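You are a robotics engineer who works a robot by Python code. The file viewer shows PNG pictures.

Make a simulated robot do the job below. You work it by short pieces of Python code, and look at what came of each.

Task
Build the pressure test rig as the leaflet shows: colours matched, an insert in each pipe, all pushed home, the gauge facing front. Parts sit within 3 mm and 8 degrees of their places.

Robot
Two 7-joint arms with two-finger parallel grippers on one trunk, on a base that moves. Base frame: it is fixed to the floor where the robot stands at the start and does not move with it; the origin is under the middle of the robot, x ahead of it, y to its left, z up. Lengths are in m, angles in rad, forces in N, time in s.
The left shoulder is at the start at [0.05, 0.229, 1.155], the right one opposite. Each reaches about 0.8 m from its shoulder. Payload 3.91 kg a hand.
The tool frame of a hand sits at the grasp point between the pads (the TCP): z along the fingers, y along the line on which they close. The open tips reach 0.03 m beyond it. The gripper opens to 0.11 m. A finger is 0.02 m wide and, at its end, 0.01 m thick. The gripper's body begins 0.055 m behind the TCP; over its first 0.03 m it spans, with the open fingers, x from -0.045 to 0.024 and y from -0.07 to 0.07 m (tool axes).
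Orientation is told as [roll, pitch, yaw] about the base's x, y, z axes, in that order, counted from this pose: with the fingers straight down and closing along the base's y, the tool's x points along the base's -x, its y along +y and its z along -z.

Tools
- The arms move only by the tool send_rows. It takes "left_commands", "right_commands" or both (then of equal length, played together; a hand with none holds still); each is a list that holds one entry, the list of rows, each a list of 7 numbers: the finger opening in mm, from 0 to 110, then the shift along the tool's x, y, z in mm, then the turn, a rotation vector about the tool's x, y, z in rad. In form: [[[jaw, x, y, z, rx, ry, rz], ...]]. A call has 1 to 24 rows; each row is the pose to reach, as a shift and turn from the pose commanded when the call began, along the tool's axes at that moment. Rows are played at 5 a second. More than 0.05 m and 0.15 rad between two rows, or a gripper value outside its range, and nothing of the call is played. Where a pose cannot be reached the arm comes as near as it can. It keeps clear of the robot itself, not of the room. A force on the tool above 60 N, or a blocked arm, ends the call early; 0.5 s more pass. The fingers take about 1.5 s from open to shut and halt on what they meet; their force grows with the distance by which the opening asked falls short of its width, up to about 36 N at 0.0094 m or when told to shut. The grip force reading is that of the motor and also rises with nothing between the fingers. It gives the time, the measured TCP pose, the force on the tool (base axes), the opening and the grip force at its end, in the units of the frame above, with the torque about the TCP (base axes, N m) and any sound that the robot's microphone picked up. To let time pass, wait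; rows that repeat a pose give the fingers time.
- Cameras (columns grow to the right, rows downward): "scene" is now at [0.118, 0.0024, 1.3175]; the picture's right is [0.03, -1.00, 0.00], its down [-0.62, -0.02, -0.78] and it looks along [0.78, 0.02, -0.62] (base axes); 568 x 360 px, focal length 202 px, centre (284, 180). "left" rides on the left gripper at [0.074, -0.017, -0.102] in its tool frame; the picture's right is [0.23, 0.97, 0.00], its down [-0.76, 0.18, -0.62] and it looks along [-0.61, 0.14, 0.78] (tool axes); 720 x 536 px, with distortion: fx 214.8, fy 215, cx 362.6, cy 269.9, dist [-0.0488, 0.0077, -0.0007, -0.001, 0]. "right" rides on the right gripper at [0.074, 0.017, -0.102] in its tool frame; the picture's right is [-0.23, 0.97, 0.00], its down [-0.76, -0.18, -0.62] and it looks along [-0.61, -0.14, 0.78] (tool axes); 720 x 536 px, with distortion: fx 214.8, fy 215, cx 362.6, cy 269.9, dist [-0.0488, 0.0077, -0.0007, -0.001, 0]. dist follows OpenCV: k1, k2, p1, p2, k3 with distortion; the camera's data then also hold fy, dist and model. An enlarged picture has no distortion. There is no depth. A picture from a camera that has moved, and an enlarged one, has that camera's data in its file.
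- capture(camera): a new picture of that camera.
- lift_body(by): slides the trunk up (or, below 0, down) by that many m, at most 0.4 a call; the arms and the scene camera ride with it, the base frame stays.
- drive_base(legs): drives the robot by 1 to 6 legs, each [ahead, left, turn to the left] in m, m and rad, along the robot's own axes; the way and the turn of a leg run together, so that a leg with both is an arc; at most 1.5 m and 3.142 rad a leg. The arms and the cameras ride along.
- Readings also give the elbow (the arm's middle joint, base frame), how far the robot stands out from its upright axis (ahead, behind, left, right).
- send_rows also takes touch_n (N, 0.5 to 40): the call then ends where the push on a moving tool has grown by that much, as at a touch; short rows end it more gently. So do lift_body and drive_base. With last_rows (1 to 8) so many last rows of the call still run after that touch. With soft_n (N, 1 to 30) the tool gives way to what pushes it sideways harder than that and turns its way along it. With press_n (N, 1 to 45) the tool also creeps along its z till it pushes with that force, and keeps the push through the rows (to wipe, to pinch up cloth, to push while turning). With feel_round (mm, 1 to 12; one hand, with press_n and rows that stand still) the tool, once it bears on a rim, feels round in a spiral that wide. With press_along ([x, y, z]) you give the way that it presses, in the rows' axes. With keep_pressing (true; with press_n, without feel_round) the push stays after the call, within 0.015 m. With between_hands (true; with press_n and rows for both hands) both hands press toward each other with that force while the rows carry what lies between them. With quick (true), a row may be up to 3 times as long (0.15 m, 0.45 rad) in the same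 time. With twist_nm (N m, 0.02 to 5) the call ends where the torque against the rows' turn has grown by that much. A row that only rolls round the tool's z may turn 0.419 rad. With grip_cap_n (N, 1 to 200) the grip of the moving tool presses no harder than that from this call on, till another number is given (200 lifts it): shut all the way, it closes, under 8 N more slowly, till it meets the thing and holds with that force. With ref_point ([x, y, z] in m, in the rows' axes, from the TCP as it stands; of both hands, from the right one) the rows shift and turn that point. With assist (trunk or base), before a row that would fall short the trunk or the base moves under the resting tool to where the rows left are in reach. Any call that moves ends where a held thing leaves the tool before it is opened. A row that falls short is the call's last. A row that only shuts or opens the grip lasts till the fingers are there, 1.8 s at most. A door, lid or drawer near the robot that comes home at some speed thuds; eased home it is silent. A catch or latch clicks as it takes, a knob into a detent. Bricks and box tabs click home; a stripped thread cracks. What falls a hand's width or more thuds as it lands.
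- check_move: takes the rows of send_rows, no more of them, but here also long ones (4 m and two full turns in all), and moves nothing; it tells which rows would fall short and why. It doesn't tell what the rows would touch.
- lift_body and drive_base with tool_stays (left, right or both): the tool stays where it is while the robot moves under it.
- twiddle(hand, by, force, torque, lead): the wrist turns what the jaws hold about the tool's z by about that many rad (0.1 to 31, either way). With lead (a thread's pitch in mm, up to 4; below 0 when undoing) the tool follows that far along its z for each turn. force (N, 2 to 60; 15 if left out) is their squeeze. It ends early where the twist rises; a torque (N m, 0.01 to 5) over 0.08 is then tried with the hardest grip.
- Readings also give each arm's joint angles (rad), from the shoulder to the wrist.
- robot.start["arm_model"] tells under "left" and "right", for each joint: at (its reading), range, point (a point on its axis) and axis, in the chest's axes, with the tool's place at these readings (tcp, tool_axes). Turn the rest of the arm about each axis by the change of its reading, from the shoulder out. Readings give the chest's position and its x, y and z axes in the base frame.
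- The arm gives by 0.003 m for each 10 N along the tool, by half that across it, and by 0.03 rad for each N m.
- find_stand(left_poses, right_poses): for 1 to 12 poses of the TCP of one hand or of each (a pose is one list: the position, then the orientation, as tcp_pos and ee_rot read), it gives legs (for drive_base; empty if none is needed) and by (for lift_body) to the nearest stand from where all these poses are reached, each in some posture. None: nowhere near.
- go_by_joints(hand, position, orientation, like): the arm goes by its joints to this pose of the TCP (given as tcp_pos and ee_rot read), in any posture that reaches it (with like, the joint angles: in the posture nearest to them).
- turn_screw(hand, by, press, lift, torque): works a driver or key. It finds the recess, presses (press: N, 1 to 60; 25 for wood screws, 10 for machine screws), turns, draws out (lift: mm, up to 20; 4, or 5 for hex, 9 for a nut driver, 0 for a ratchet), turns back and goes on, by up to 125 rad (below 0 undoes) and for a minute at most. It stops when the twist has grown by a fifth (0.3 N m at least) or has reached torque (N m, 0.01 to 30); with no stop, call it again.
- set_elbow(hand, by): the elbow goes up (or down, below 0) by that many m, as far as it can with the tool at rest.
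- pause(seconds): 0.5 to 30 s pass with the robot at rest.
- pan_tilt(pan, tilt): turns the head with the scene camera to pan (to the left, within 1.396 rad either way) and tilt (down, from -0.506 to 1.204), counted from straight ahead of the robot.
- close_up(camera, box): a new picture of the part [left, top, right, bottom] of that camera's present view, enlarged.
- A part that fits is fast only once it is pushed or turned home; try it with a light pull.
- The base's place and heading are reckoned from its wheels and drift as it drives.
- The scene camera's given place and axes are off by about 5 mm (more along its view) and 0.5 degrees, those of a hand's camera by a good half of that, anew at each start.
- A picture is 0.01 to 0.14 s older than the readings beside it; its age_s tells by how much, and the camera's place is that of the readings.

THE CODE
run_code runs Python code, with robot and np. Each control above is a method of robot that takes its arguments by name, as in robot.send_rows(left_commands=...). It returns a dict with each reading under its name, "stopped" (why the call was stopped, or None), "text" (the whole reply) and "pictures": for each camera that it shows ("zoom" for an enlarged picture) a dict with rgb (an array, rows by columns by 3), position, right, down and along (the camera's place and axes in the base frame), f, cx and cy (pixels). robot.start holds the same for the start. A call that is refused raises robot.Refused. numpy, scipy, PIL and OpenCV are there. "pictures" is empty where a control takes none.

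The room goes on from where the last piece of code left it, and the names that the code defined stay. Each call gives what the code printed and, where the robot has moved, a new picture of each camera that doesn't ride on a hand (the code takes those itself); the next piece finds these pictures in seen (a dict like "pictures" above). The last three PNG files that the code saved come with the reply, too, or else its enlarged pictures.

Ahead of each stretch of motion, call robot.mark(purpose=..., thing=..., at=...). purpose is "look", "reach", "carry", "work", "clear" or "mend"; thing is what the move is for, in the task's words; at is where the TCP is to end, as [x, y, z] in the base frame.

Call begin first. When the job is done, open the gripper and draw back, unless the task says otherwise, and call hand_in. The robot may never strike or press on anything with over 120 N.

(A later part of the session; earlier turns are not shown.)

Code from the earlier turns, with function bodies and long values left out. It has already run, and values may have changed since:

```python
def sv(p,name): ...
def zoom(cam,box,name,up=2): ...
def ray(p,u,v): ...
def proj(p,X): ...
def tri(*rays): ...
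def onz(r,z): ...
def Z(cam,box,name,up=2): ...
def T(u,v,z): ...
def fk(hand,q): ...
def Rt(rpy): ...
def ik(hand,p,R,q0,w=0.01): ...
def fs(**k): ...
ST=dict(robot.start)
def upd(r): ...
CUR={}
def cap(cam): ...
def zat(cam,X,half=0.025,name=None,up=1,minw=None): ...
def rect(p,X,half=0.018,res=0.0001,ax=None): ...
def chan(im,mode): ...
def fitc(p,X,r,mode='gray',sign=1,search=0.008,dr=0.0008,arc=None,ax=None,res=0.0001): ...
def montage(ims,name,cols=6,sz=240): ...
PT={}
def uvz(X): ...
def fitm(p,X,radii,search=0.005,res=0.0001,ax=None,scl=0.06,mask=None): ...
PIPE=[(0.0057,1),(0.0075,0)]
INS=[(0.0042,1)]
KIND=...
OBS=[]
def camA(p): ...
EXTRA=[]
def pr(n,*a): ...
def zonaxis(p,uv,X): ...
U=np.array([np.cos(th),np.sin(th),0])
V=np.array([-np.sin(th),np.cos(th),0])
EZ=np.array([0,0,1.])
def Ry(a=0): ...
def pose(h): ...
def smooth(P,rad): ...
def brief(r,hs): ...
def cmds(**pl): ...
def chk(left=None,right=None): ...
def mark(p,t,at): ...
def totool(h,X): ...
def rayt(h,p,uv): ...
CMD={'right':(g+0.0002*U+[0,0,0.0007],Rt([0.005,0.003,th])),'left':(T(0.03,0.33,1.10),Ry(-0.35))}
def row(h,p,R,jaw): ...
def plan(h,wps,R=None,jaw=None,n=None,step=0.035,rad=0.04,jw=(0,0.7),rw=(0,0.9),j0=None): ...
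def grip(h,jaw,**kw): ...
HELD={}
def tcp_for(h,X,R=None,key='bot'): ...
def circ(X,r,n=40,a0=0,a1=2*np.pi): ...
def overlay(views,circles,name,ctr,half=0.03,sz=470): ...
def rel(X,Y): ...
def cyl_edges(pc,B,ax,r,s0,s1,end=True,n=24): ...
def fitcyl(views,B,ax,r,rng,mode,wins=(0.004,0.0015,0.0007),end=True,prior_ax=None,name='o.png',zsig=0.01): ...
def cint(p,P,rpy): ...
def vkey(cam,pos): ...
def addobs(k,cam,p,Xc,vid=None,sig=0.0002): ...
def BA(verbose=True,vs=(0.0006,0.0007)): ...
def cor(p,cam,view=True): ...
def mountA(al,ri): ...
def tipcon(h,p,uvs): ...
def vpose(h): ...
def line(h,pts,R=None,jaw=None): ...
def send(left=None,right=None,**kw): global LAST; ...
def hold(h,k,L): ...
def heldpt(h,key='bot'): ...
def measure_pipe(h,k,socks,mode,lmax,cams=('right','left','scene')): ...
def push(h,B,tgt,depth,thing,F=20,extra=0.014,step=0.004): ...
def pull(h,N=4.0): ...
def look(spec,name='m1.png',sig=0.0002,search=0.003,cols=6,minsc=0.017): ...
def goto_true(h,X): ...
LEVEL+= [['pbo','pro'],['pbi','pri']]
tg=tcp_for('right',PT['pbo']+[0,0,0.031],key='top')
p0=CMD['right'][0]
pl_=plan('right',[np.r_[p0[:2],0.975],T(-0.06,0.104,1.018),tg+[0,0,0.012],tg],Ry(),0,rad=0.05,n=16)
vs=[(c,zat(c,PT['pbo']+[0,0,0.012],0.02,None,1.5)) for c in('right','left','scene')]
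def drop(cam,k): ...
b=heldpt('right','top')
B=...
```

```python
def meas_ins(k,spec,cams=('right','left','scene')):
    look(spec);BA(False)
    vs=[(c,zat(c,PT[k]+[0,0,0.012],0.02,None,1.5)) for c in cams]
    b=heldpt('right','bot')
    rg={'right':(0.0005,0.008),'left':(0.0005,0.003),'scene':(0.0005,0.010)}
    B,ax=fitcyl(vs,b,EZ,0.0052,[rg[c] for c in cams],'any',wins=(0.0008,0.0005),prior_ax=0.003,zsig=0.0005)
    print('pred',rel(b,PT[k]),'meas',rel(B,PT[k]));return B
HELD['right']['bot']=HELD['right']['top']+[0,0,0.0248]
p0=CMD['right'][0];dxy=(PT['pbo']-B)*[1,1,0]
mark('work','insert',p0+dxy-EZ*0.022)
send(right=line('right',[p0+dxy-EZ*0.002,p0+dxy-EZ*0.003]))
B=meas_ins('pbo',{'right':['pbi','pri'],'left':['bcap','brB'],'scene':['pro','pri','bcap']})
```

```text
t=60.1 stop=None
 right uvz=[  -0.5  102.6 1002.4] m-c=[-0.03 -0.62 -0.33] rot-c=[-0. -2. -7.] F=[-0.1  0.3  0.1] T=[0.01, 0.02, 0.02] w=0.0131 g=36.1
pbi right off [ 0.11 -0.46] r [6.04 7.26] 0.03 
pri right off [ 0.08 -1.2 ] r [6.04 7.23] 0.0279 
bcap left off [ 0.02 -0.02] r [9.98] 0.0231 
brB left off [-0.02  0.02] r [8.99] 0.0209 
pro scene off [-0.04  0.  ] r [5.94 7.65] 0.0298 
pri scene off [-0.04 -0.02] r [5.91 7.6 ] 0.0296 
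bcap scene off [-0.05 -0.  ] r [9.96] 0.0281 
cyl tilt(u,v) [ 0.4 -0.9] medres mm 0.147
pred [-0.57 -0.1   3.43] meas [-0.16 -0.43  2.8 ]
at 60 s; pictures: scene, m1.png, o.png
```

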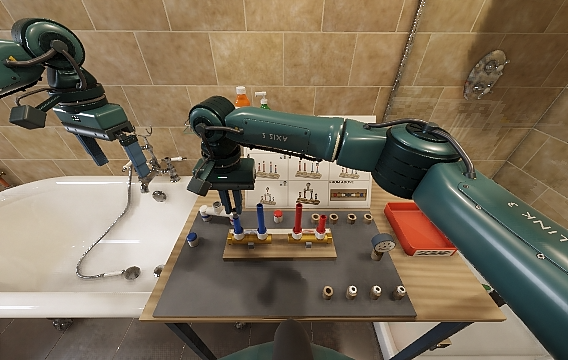

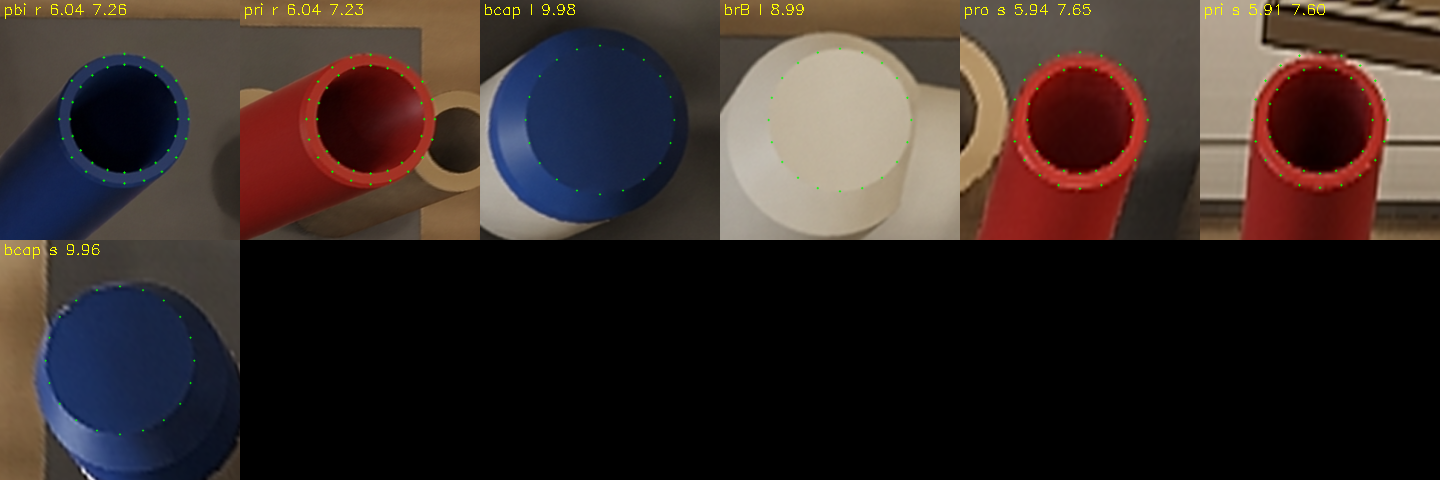

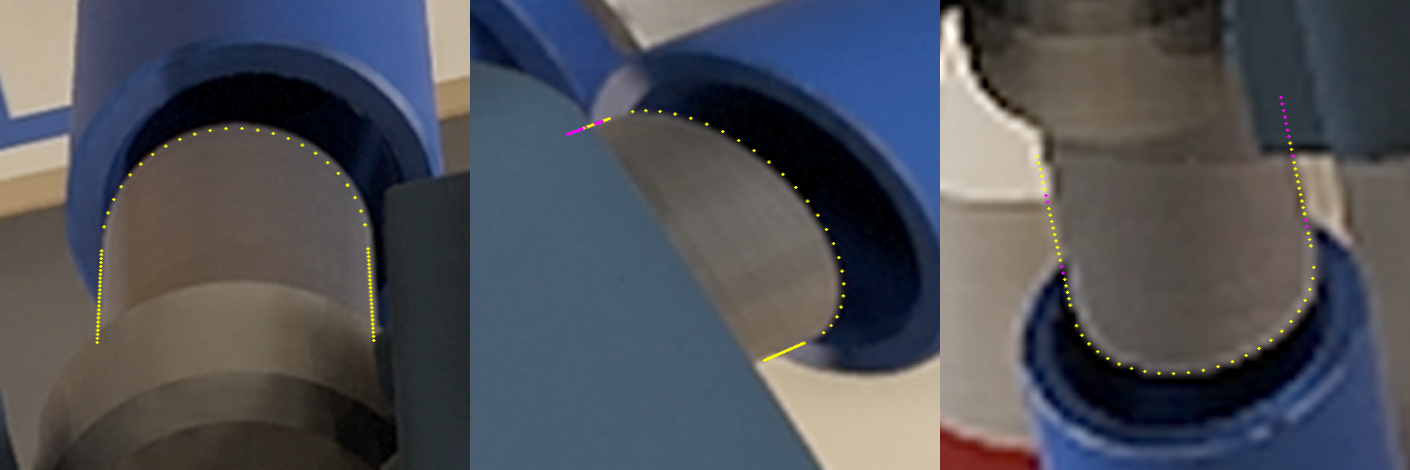

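```python
Bh=B+(PT['pbo']-B)*[.5,.5,0]
r,d=push('right',Bh,PT['pbo'],0.017,'insert',F=12,extra=0.011)
cap('scene');cap('left')
vs=[(c,zat(c,PT['pbo']+[0,0,0.005],0.02,None,1.5)) for c in('right','left','scene')]
overlay(vs,[(PT['pbo'],0.0075,(0,255,0)),(PT['pbo']+[0,0,.008],0.0041,(255,255,0))],'o.png',PT['pbo']+[0,0,.004],0.02)
```

```text
t=62.2 stop=stopped in row 8 (right hand): the force on the tool changed by as much as 
 right uvz=[ -0.8 104.1 982.5] m-c=[-0.45  0.69 -0.  ] rot-c=[-2. -2. -5.] F=[-0.2  0.   0.7] T=[-0.02, -0.01, -0.01] w=0.0131 g=36.1
depth mm 17.35
at 62 s; pictures: scene, o.png
```

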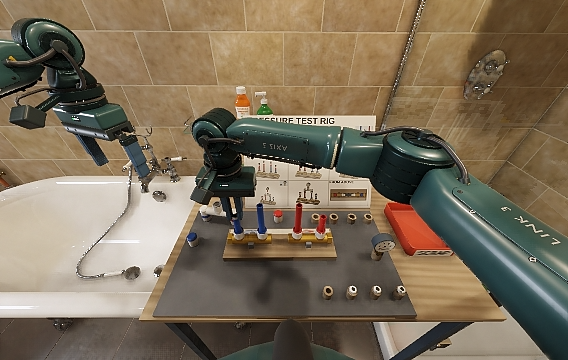

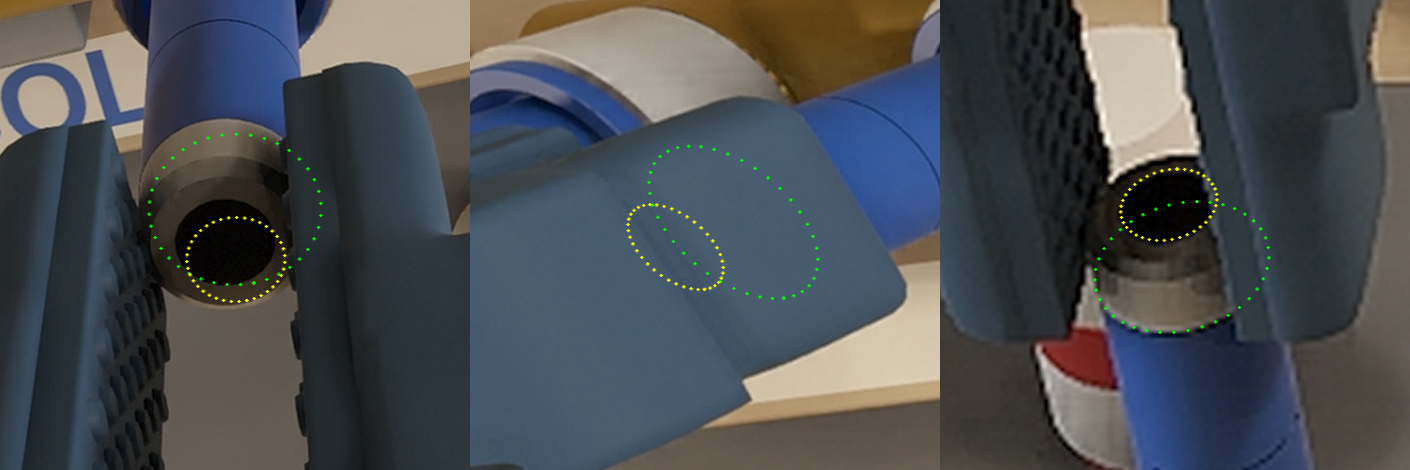

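```python
r=pull('right',4.0)
cap('scene');cap('left')
vs=[(c,zat(c,PT['pbo']+[0,0,0.005],0.02,None,1.5)) for c in('right','left','scene')]
overlay(vs,[(PT['pbo']+[0,0,.008],0.0041,(255,255,0))],'o.png',PT['pbo']+[0,0,.004],0.02)
```

```text
t=62.8 stop=None
 right uvz=[ -0.7 104.2 982.2] m-c=[-0.33  0.76 -2.18] rot-c=[-2.  0. -5.] F=[-0.9 -0.8  0.3] T=[0.02, 0.01, 0.0] w=0.0131 g=35.9
pull cmd 1.9 rose 0.67
at 63 s; pictures: scene, o.png
```

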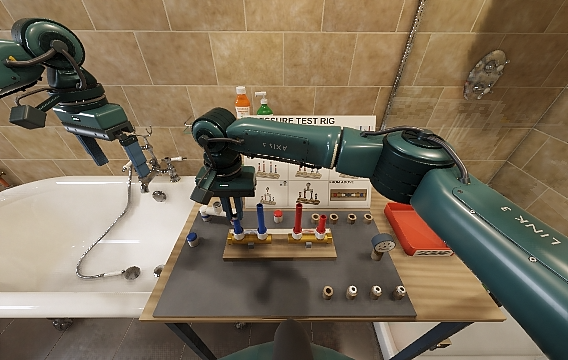

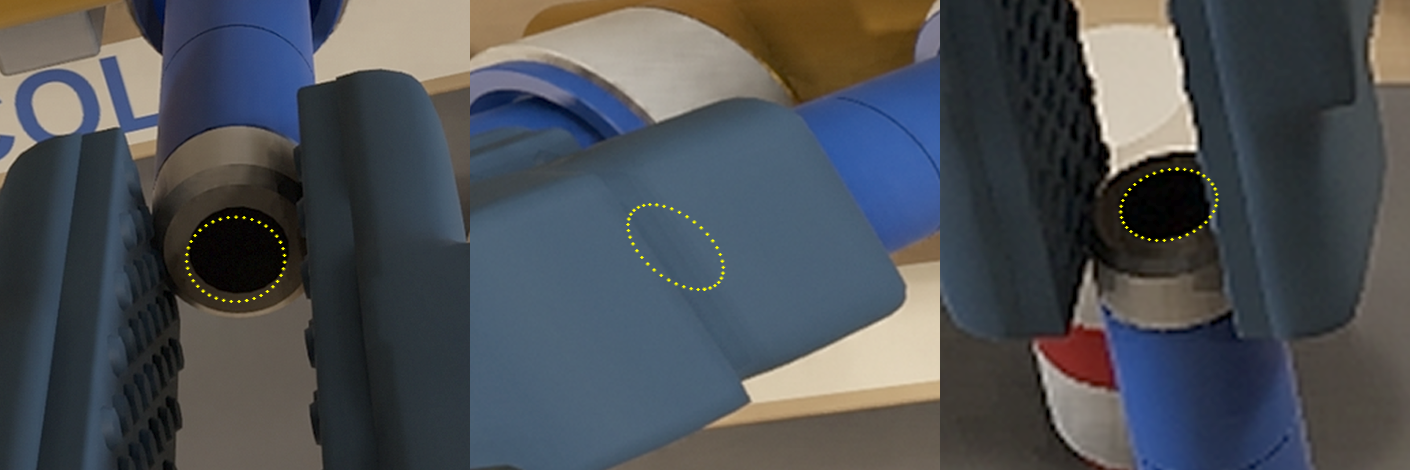

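```python
r=pull('right',6.0)
cap('scene');cap('left')
vs=[(c,zat(c,PT['pbo']+[0,0,0.005],0.02,None,1.5)) for c in('right','left','scene')]
overlay(vs,[(PT['pbo']+[0,0,.008],0.0041,(255,255,0))],'o.png',PT['pbo']+[0,0,.004],0.02)
```

```text
t=63.6 stop=None
 right uvz=[ -0.8 104.2 987.2] m-c=[-0.43  0.79  0.3 ] rot-c=[-2.  0. -5.] F=[ 0.2 -0.8 -0.5] T=[0.01, -0.02, 0.0] w=0.0131 g=36.0
pull cmd 2.5 rose 3.32
at 64 s; pictures: scene, o.png
```

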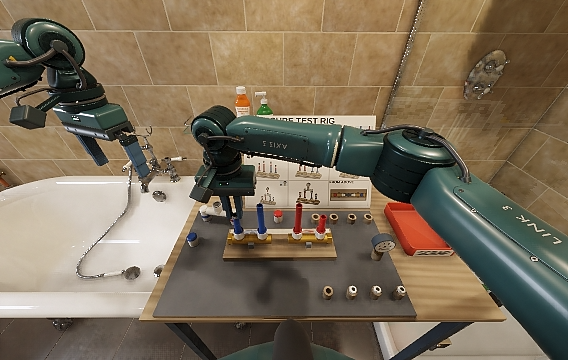

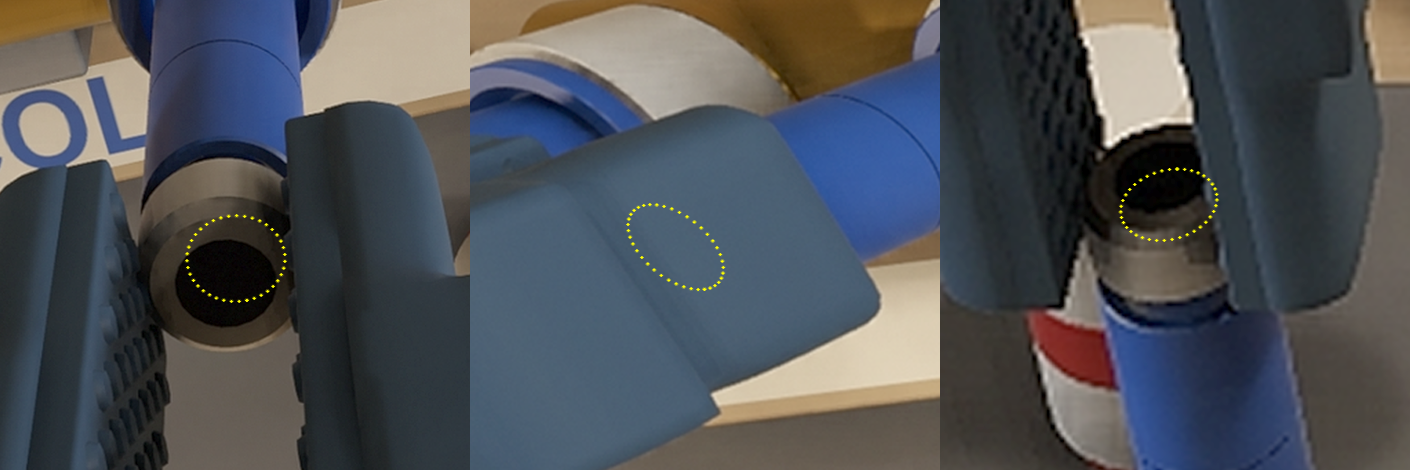

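```python
p0=CMD['right'][0]
mark('work','insert',p0+EZ*0.016)
send(right=line('right',[p0+EZ*0.006,p0+EZ*0.013,p0+EZ*0.016]))
B=meas_ins('pbo',{'right':['pbi','pri'],'left':['bcap','brB'],'scene':['pro','pri','bcap']})
```

```text
t=64.5 stop=None
 right uvz=[  -0.3  104.2 1003.2] m-c=[0.08 0.76 0.3 ] rot-c=[-2.  0. -5.] F=[ 0.1 -0.5  0.1] T=[0.02, 0.0, 0.01] w=0.0131 g=35.8
pbi right off [ 0.67 -0.71] r [6.01 7.22] 0.03 
pri right off [ 0.82 -0.69] r [6.   7.17] 0.0277 
bcap left off [-0.05 -0.04] r [9.97] 0.0231 
brB left off [ 0.03 -0.04] r [8.99] 0.0204 
pro scene off [-0.02 -0.03] r [5.93 7.62] 0.0298 
pri scene off [-0.02 -0.04] r [5.91 7.37] 0.0293 
bcap scene off [ 0.   -0.02] r [9.94] 0.0279 
cyl tilt(u,v) [ -0.1 -14.4] medres mm 0.071
pred [-0.54  0.1   3.33] meas [-0.33  0.08  3.  ]
at 65 s; pictures: scene, m1.png, o.png
```

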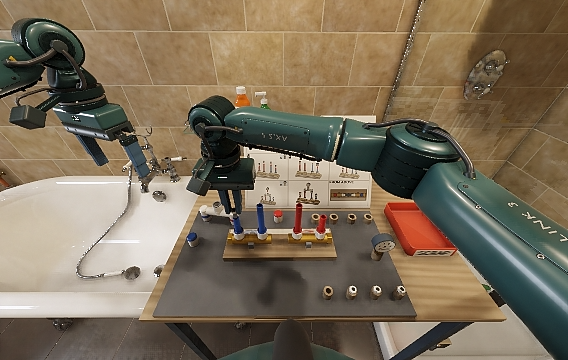

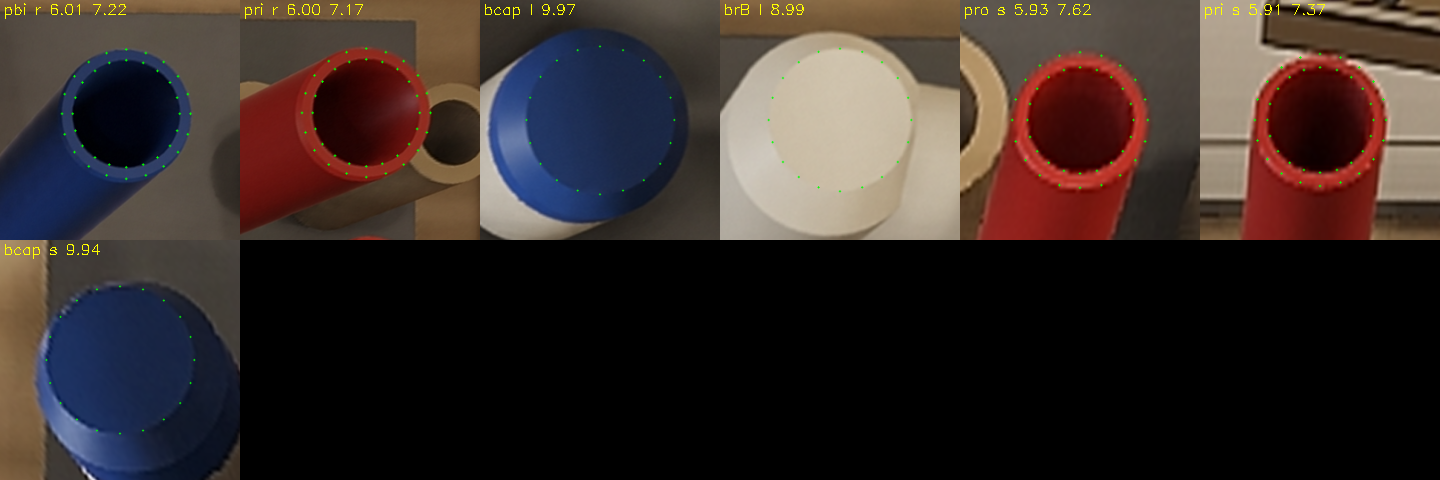

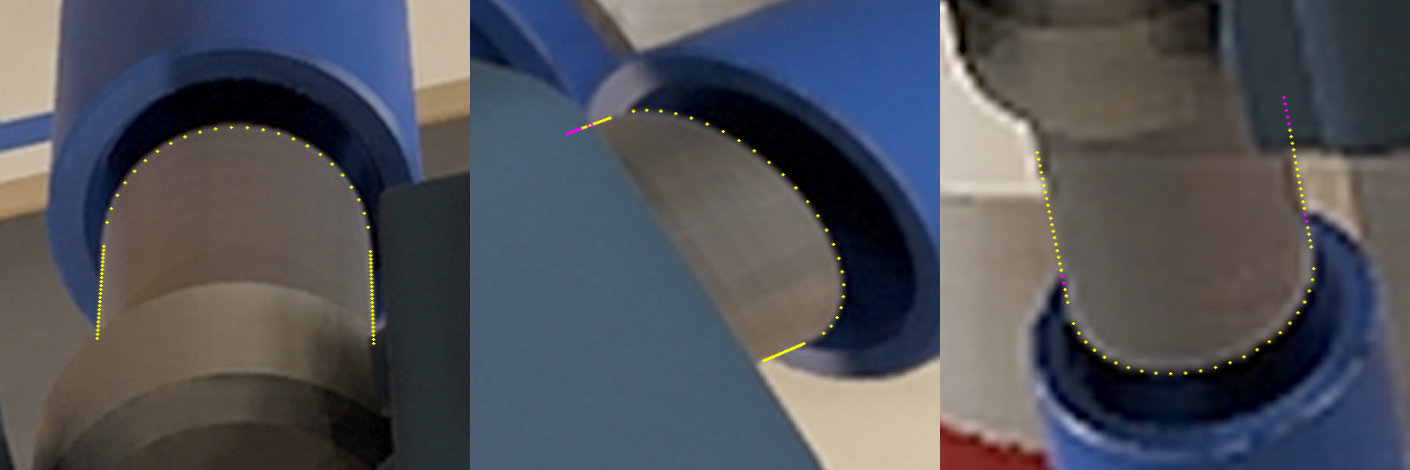

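```python
p0=CMD['right'][0]+(PT['pbo']-B)*[1,1,0];zs=[0.003,0.007,0.012,0.017,0.021,0.025,0.029,0.029]
mark('work','insert',p0-EZ*0.020)
r=send(right=line('right',[p0-EZ*z for z in zs]),touch_n=32)
cap('scene');cap('left');cap('right')
vs=[(c,zat(c,PT['pbo']+[0,0,0.005],0.02,None,1.5)) for c in('right','left','scene')]
overlay(vs,[(PT['pbo']+[0,0,.008],0.0041,(255,255,0))],'o.png',PT['pbo']+[0,0,.004],0.02)
```

```text
t=66.3 stop=None
 right uvz=[ -1.3 103.8 981.8] m-c=[-1.26  0.48  7.9 ] rot-c=[-1. -6. -7.] F=[-0.2 -0.5 19.4] T=[-0.12, -0.02, -0.01] w=0.013 g=35.8
at 66 s; pictures: scene, o.png
```

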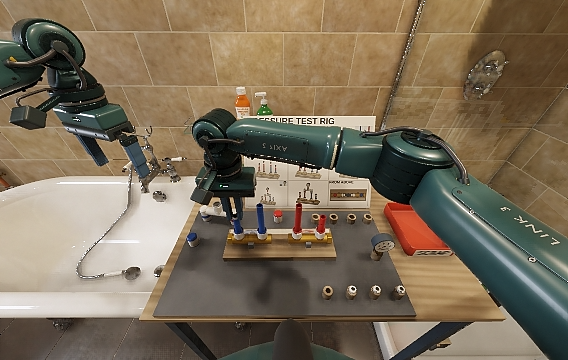

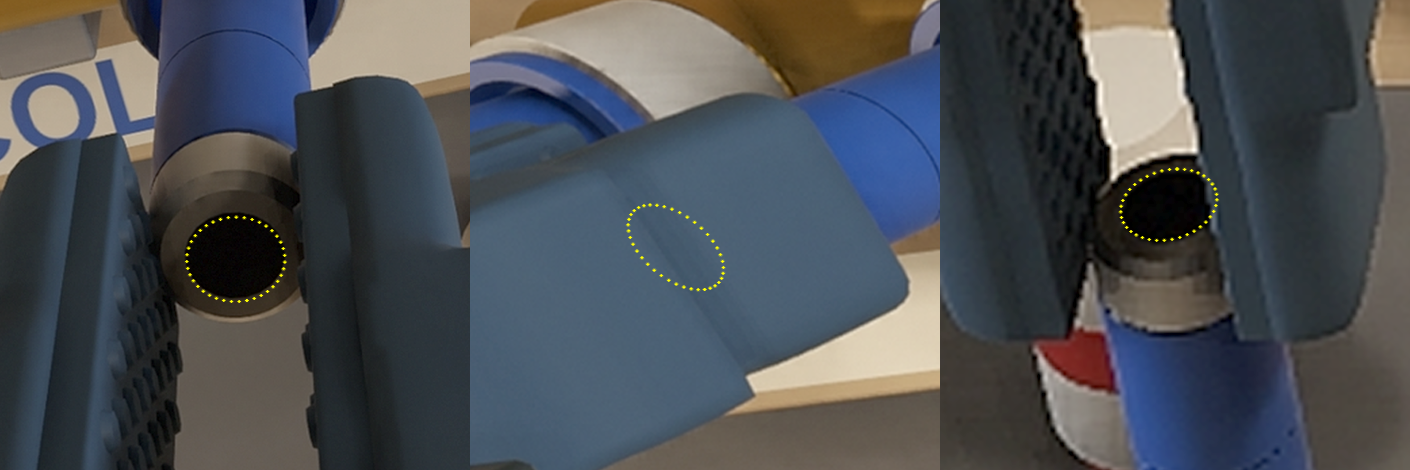

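```python
pc_=CMD['right'][0]
r=send(right=line('right',[pc_-EZ*0.002,pc_-EZ*0.0045]))
zseat=pose('right')[0][2]
```

```text
t=67.1 stop=None
 right uvz=[ -1.2 103.8 981.6] m-c=[-1.17  0.45 12.2 ] rot-c=[  2. -10.  -7.] F=[-0.2 -1.  27.8] T=[-0.11, -0.07, -0.01] w=0.0131 g=36.1
at 67 s; pictures: scene
```

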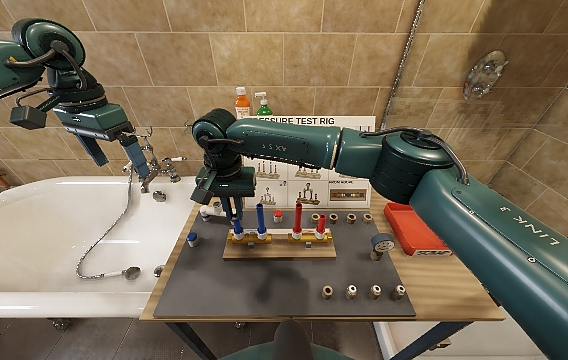

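```python
pc_=CMD['right'][0]
r=send(right=line('right',[pc_+EZ*0.006,pc_+EZ*0.012,pc_+EZ*0.0155]))
cap('scene');cap('left');cap('right')
vs=[(c,zat(c,PT['pbo']+[0,0,0.005],0.02,None,1.5)) for c in('right','left','scene')]
overlay(vs,[(PT['pbo']+[0,0,.008],0.0041,(255,255,0))],'o.png',PT['pbo']+[0,0,.004],0.02)
```

```text
t=68.1 stop=None
 right uvz=[ -0.3 103.8 983.7] m-c=[-0.24  0.43 -1.2 ] rot-c=[-1.  0. -5.] F=[ 0.3 -0.5 -0.8] T=[0.0, -0.04, -0.01] w=0.0131 g=36.3
at 68 s; pictures: scene, o.png
```

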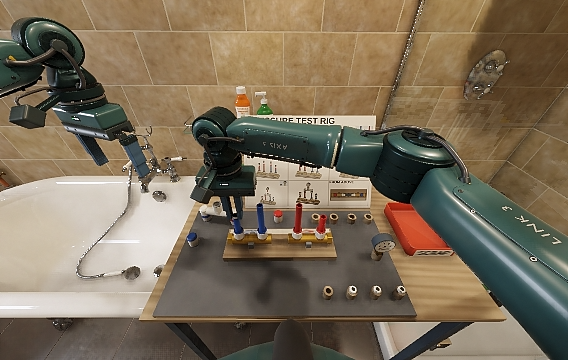

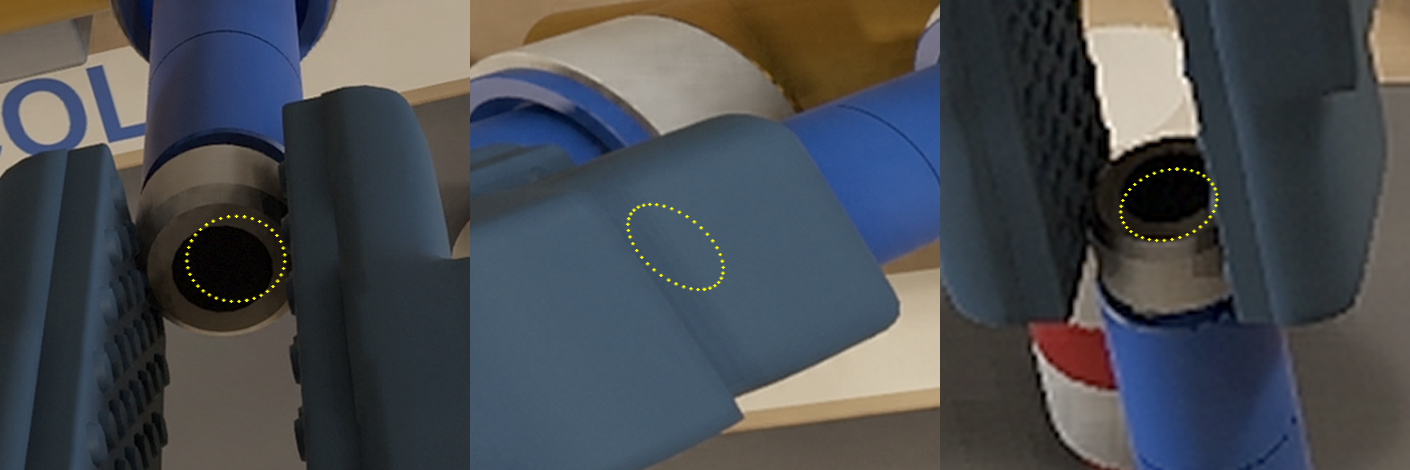

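```python
pc_=CMD['right'][0]+0.0003*U
r=send(right=line('right',[pc_-EZ*0.003,pc_-EZ*0.0055]))
mark('clear','insert',CMD['right'][0])
grip('right',26)
def reach_ins(k,via,n,spec):
    g=PT[k]+[0,0,0.0229]-0.0006*U
    pl_=plan('right',via+[g+0.06*EZ,g],Ry(),26,rad=0.04,n=n)
    mark('reach','insert',g);send(right=pl_)
    look(spec);BA(False);P_,R_=vpose('right');print('head in tool',R_.T@(PT[k]-P_)*1000)
p0=CMD['right'][0]
reach_ins('i2',[p0+0.022*EZ-0.012*U,T(-0.075,0.085,1.005)],18,{'right':['i2','i3','i4']})
PT['ibo']=PT['pbo']+[0,0,.008];KIND['ibo']=INS
look({'scene':['ibo','pbi','bcap'],'left':['ibo','pbi','bcap']},'m2.png');BA(False);print(rel(PT['ibo'],PT['pbo']))
```

```text
t=68.8 stop=None
 right uvz=[ -0.7 104.7 983.7] m-c=[-0.94  1.35  4.3 ] rot-c=[-0. -2. -5.] F=[0.1 0.1 5.9] T=[-0.05, -0.04, 0.02] w=0.0131 g=35.9
t=69.8 stop=None
 right uvz=[ -0.7 104.7 983.9] m-c=[-0.94  1.35  4.5 ] rot-c=[-1.  0. -5.] F=[-0.5 -0.5  0. ] T=[0.0, 0.01, -0.03] w=0.0258 g=0.0
 right_mean force: [-0.17, 0.24, -0.02]
t=73.7 stop=None
 right uvz=[-130.2 -159.7  887.6] m-c=[-0.39  0.25 -0.96] rot-c=[-1.  0. -5.] F=[-0.4 -0.   0.1] T=[0.02, 0.0, 0.02] w=0.0258 g=0.0
i2 right off [-0.31  0.16] r [4.11] 0.03 
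i3 right off [-0.4   0.26] r [4.09] 0.03 
i4 right off [-0.45  0.67] r [4.08] 0.03 
head in tool [-0.4205 -0.4467 23.1905]
ibo scene off [0.43 0.02] r [3.99] 0.03 
pbi scene off [-0.27 -0.01] r [6.09 7.47] 0.0296 
bcap scene off [0.02 0.05] r [9.94] 0.023 
ibo left off [ 1.2  -0.13] r [4.03] 0.03 
pbi left off [ 0.87 -0.  ] r [5.94 7.25] 0.0292 
bcap left off [ 0.57 -0.56] r [9.99] 0.0287 
[0.54 0.04 7.94]
at 74 s; pictures: scene, m1.png, m2.png
```

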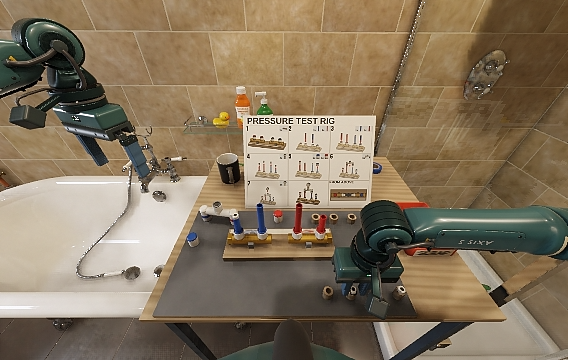

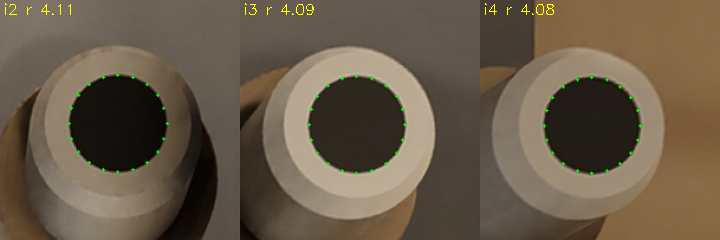

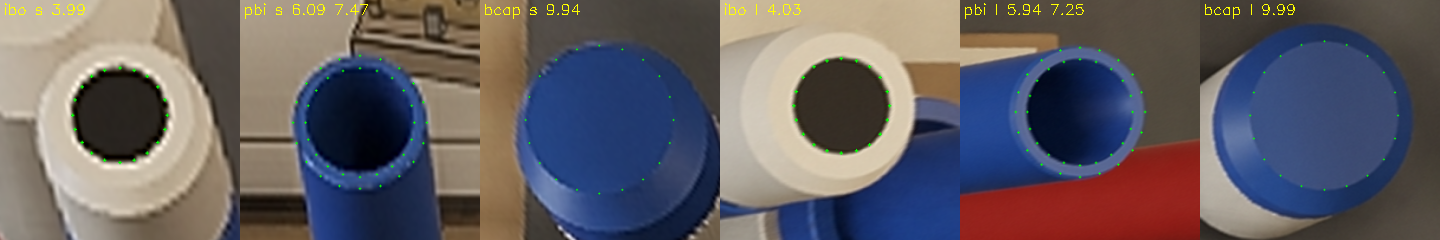

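```python
def carry_ins(k,pk,via,n):
    hold('right',k,0.0248)
    grip('right',0)
    assert 0.0115<ST['right_width']<0.0155
    tg=tcp_for('right',PT[pk]+[0,0,0.0045])-0.0007*U-0.0006*V
    p0=CMD['right'][0]
    pl_=plan('right',[np.r_[p0[:2],0.98]]+via+[tg+[0,0,0.018],tg],Ry(),0,rad=0.05,n=n)
    mark('carry','insert',tg);send(right=pl_)
carry_ins('i2','pbi',[T(-0.055,0.0,1.06)],17)
B=meas_ins('pbi',{'right':['ibo','pri','pro'],'left':['bcap','brB','ibo'],'scene':['pro','ibo','bcap']})
```

```text
held [-0.4  0.2 23.2] [-0.4  0.2 48. ]
t=74.5 stop=None
 right uvz=[-130.2 -159.7  887.6] m-c=[-0.39  0.25 -0.96] rot-c=[-1.  0. -5.] F=[ 0.6 -1.2  0.1] T=[0.0, -0.01, -0.01] w=0.013 g=35.8
 right_mean force: [0.0, 0.14, 0.16]
t=78.4 stop=None
 right uvz=[   1.    43.5 1045.2] m-c=[ 1.47 -0.16  1.26] rot-c=[-1.  0. -5.] F=[ 0.4 -0.5 -0.1] T=[0.02, 0.02, 0.03] w=0.013 g=35.9
ibo right off [-0.31  0.22] r [4.13] 0.03 
pri right off [-0.04 -0.15] r [6.   7.25] 0.0295 
pro right off [ 0.06 -0.07] r [5.98 7.27] 0.03 
bcap left off [-0.08 -0.08] r [9.95] 0.0228 
brB left off [-0.17  0.  ] r [8.99] 0.021 
ibo left off [-0.03 -0.02] r [4.02] 0.03 
pro scene off [-0.01  0.03] r [5.94 7.67] 0.0293 
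ibo scene off [-0.07 -0.03] r [4.02] 0.03 
bcap scene off [-0.06 -0.04] r [9.96] 0.0289 
cyl tilt(u,v) [ 0.5 -1. ] medres mm 0.084
pred [ 0.52 -0.07  4.51] meas [ 0.46 -0.14  4.6 ]
at 78 s; pictures: scene, m1.png, o.png
```

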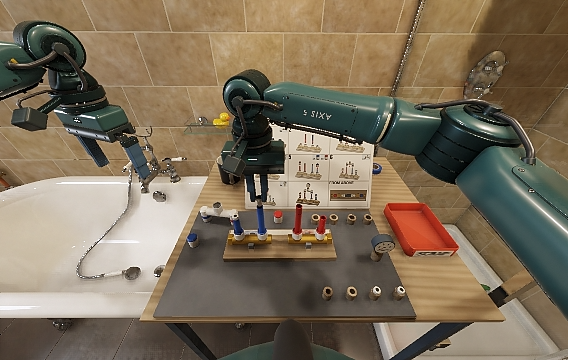

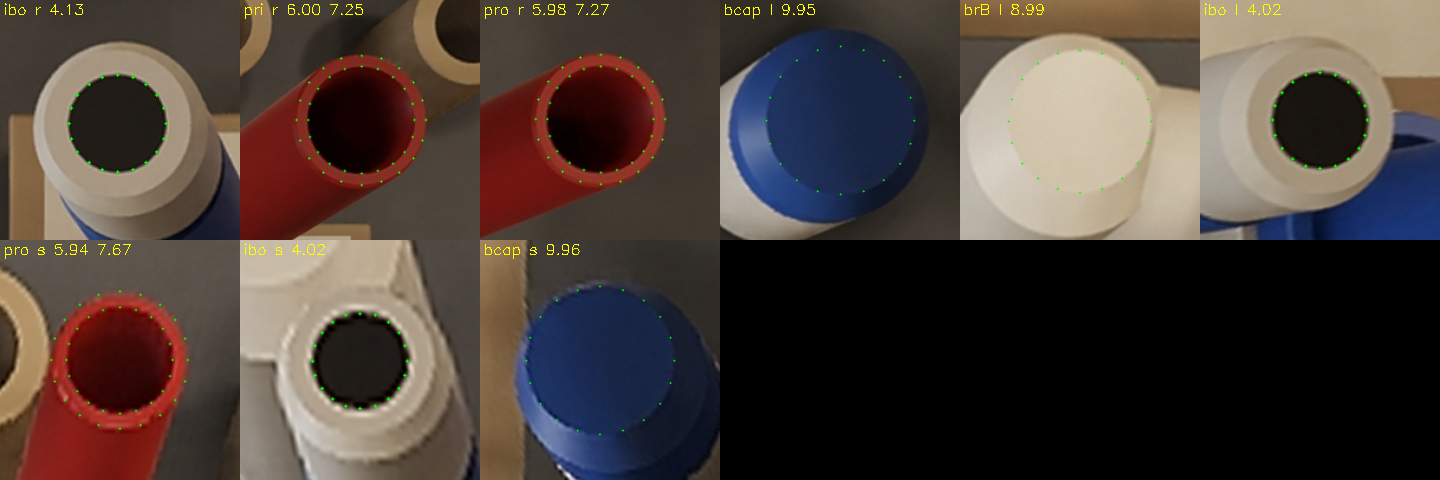

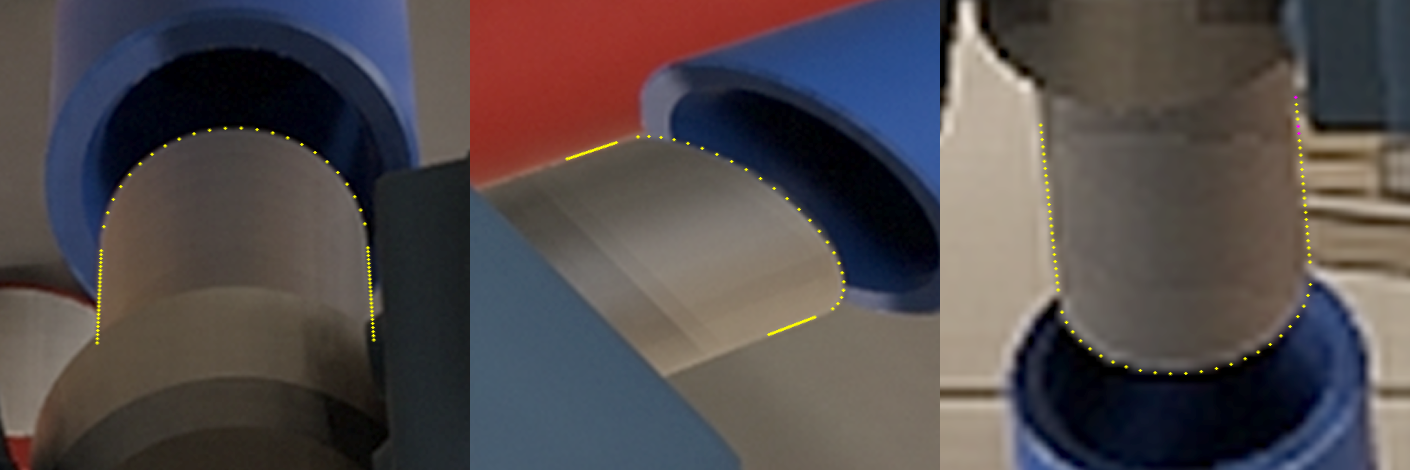

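```python
r,d=push('right',B,PT['pbi'],0.017,'insert',F=8,extra=0.010)
assert d>0.015
mark('clear','insert',CMD['right'][0])
grip('right',26)
p0=CMD['right'][0]
reach_ins('i3',[p0+0.02*EZ-0.012*U,T(-0.075,0.015,1.04)],18,{'right':['i2','i3','i4'][1:]})
PT['ibi']=PT['pbi']+[0,0,.008];KIND['ibi']=INS
look({'scene':['ibo','ibi','bcap'],'left':['ibo','ibi','bcap']},'m2.png');BA(False);print(rel(PT['ibi'],PT['pbi']))
```

```text
t=80.5 stop=stopped in row 8 (right hand): the force on the tool changed by as much as 
 right uvz=[  -0.2   45.1 1021.9] m-c=[ 0.66  1.25 -0.  ] rot-c=[-1. -2. -5.] F=[ 0.8 -0.1  1.8] T=[0.01, -0.02, 0.0] w=0.013 g=36.2
depth mm 16.23
t=81.2 stop=None
 right uvz=[  -0.2   45.1 1021.9] m-c=[ 0.66  1.25 -0.  ] rot-c=[-1.  0. -5.] F=[-0.4  0.2 -0.5] T=[0.02, 0.0, 0.01] w=0.0262 g=0.1
 right_mean force: [0.16, 0.47, 0.08]
t=85.2 stop=None
 right uvz=[-130.8 -213.1  888.5] m-c=[-0.41 -0.19  0.05] rot-c=[-1.  0. -5.] F=[0.5 0.4 0.6] T=[0.0, -0.03, 0.0] w=0.0262 g=0.0
i3 right off [-0.08 -0.8 ] r [4.14] 0.03 
i4 right off [-0.12 -0.93] r [4.13] 0.03 
head in tool [-0.5566 -0.2144 23.3667]
ibo scene off [-0.14 -0.04] r [3.97] 0.03 
ibi scene off [-0.4  0.1] r [3.97] 0.03 
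bcap scene off [-0.12 -0.  ] r [9.94] 0.0236 
ibo left off [ 0.07 -0.01] r [4.04] 0.03 
ibi left off [-0.18 -0.  ] r [4.05] 0.03 
bcap left off [-0.02 -0.1 ] r [9.99] 0.0287 
[-0.23  0.08  8.04]
at 85 s; pictures: scene, m1.png, m2.png
```

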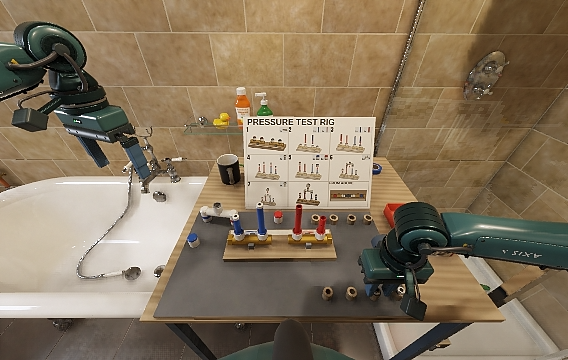

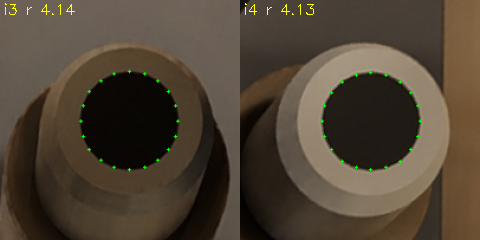

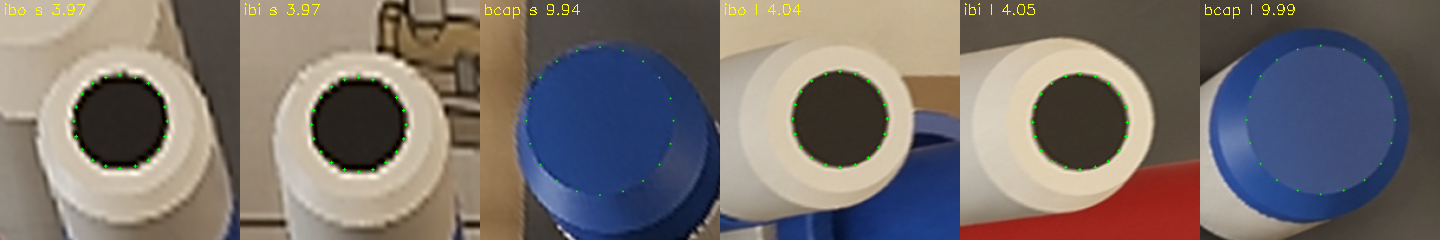

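```python
carry_ins('i3','pri',[T(-0.055,-0.095,1.06)],16)
B=meas_ins('pri',{'right':['ibo','ibi','pro'],'left':['bcap','ibi','ibo'],'scene':['pro','ibo','ibi']},cams=('right','scene'))
```

```text
held [-0.6  0.2 23.4] [-0.5  0.2 48.2]
t=85.9 stop=None
 right uvz=[-130.8 -213.1  888.6] m-c=[-0.41 -0.19  0.15] rot-c=[-1.  0. -5.] F=[0.1 0.4 0.4] T=[0.02, 0.01, 0.02] w=0.013 g=35.9
 right_mean force: [0.01, 0.05, 0.24]
t=89.4 stop=None
 right uvz=[  -1.   -45.8 1042.9] m-c=[-0.58  0.53 -1.25] rot-c=[-1.  0. -5.] F=[-0.7 -0.  -0.4] T=[0.04, -0.02, 0.0] w=0.013 g=35.9
ibo right off [ 0.8  -0.44] r [4.13] 0.03 
ibi right off [ 0.8  -0.68] r [4.14] 0.03 
pro right off [ 0.92 -1.4 ] r [6.   7.42] 0.03 
bcap left off [-0.07 -0.07] r [9.97] 0.0241 
ibi left off [-0.03  0.01] r [4.03] 0.03 
ibo left off [-0.    0.03] r [4.03] 0.03 
pro scene off [-0.03  0.06] r [5.95 7.73] 0.0291 
ibo scene off [-0.07  0.03] r [3.99] 0.03 
ibi scene off [-0.14  0.04] r [3.99] 0.03 
cyl tilt(u,v) [-0.2  0.7] medres mm 0.081
pred [0.37 0.2  4.66] meas [0.11 0.56 5.21]
at 89 s; pictures: scene, m1.png, o.png
```

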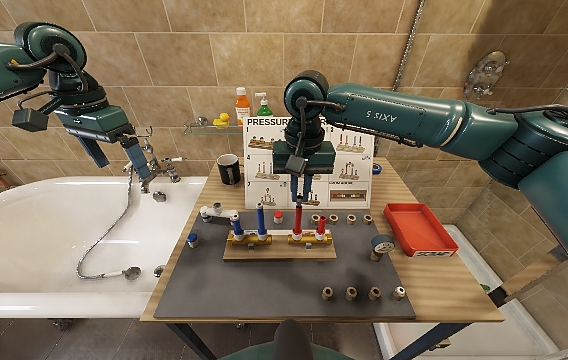

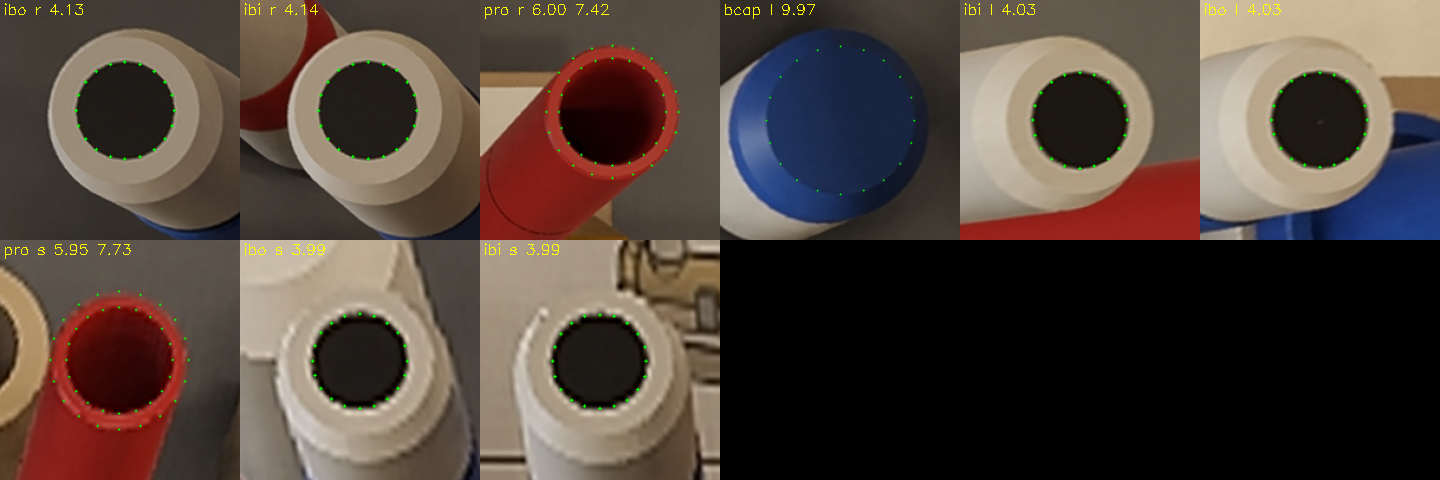

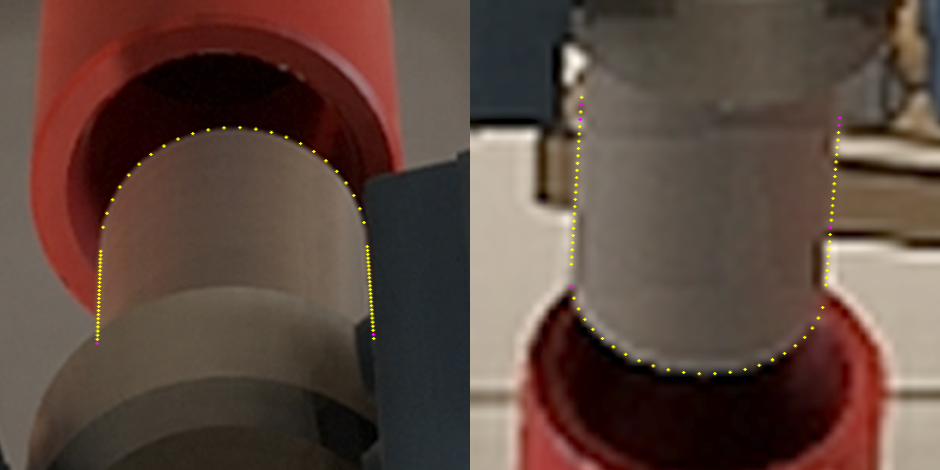

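```python
r,d=push('right',B,PT['pri'],0.017,'insert',F=8,extra=0.010)
assert d>0.015
mark('clear','insert',CMD['right'][0])
grip('right',26)
p0=CMD['right'][0]
reach_ins('i4',[p0+0.02*EZ-0.012*U,T(-0.075,-0.08,1.04)],17,{'right':['i4']})
PT['iri']=PT['pri']+[0,0,.008];KIND['iri']=INS
EXTRA.append(lambda D,CC:[(D['i'+k]-D['p'+k])[i]/0.0005 for k in('bo','bi','ri','ro') if 'i'+k in D for i in(0,1)])
look({'scene':['ibo','ibi','iri','bcap'],'left':['ibo','ibi','iri','bcap']},'m2.png');BA(False);print(rel(PT['iri'],PT['pri']))
```

```text
t=91.6 stop=stopped in row 8 (right hand): the force on the tool changed by as much as 
 right uvz=[   0.3  -46.9 1021.8] m-c=[ 0.81  0.05 -0.  ] rot-c=[-1.  0. -5.] F=[1.2 0.2 1.4] T=[-0.01, 0.01, -0.01] w=0.013 g=36.4
depth mm 16.14
t=92.1 stop=None
 right uvz=[   0.3  -46.8 1021.7] m-c=[ 0.84  0.15 -0.1 ] rot-c=[-1.  0. -5.] F=[ 0.1  0.4 -0.2] T=[-0.02, -0.02, 0.0] w=0.0257 g=0.0
 right_mean force: [-0.23, -0.18, 0.0]
t=95.8 stop=None
 right uvz=[-131.4 -265.9  889. ] m-c=[-0.46  0.24  0.56] rot-c=[-1.  0. -5.] F=[-0.2 -0.8  0.5] T=[-0.01, -0.01, 0.01] w=0.0257 g=0.1
i4 right off [-0.32  1.09] r [4.08] 0.03 
head in tool [-0.3128 -0.3051 22.6943]
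ibo scene off [-0.03 -0.02] r [3.97] 0.03 
ibi scene off [0.05 0.04] r [3.98] 0.03 
iri scene off [ 0.3  -0.26] r [3.98] 0.03 
bcap scene off [0.02 0.05] r [9.95] 0.0229 
ibo left off [0.07 0.1 ] r [4.04] 0.03 
ibi left off [0.07 0.01] r [4.05] 0.03 
iri left off [ 0.47 -0.27] r [4.03] 0.03 
bcap left off [-0.03 -0.04] r [9.99] 0.0287 
[ 0.31 -0.2   8.01]
at 96 s; pictures: scene, m1.png, m2.png
```

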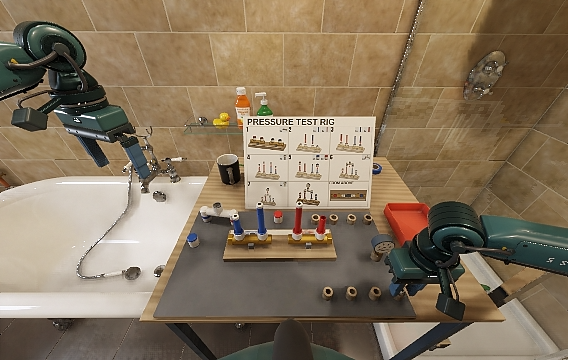

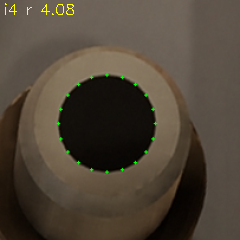

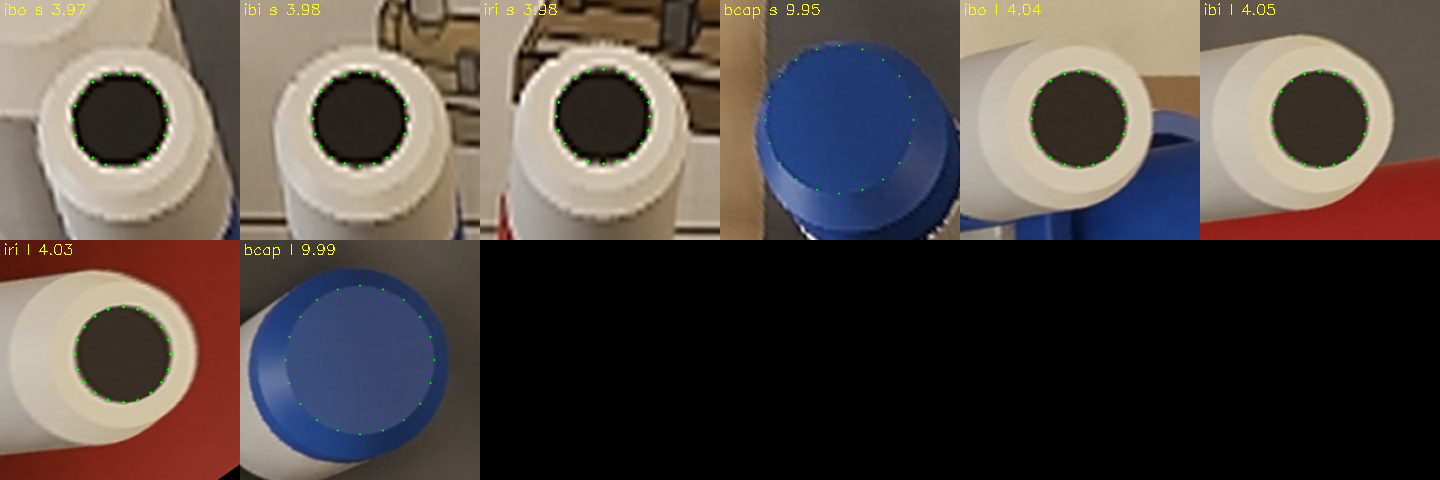

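```python
carry_ins('i4','pro',[T(-0.05,-0.135,1.02)],15)
B=meas_ins('pro',{'right':['ibi','iri'],'scene':['iri','ibo','ibi']},cams=('right','scene'))
```

```text
held [-0.3  0.2 22.7] [-0.3  0.2 47.5]
t=96.6 stop=None
 right uvz=[-131.4 -265.8  889. ] m-c=[-0.43  0.33  0.56] rot-c=[-1.  0. -5.] F=[-0.1  0.7  0.5] T=[-0.02, 0.0, -0.01] w=0.0131 g=35.6
 right_mean force: [0.04, 0.43, -0.12]
t=100.1 stop=None
 right uvz=[  -0.2 -106.  1003.6] m-c=[-0.01  0.49  0.15] rot-c=[-1.  0. -5.] F=[-0.2 -0.7 -0.8] T=[0.02, 0.0, -0.03] w=0.0131 g=36.0
ibi right off [0.39 1.75] r [4.16] 0.03 
iri right off [0.32 0.61] r [4.17] 0.03 
iri scene off [ 0.03 -0.09] r [4.02] 0.03 
ibo scene off [ 0.04 -0.05] r [3.98] 0.03 
ibi scene off [ 0.04 -0.03] r [4.01] 0.03 
cyl tilt(u,v) [ 0.5 26.6] medres mm 0.091
pred [-0.39 -0.39  5.43] meas [ 0.15 -0.32  4.53]
at 100 s; pictures: scene, m1.png, o.png
```

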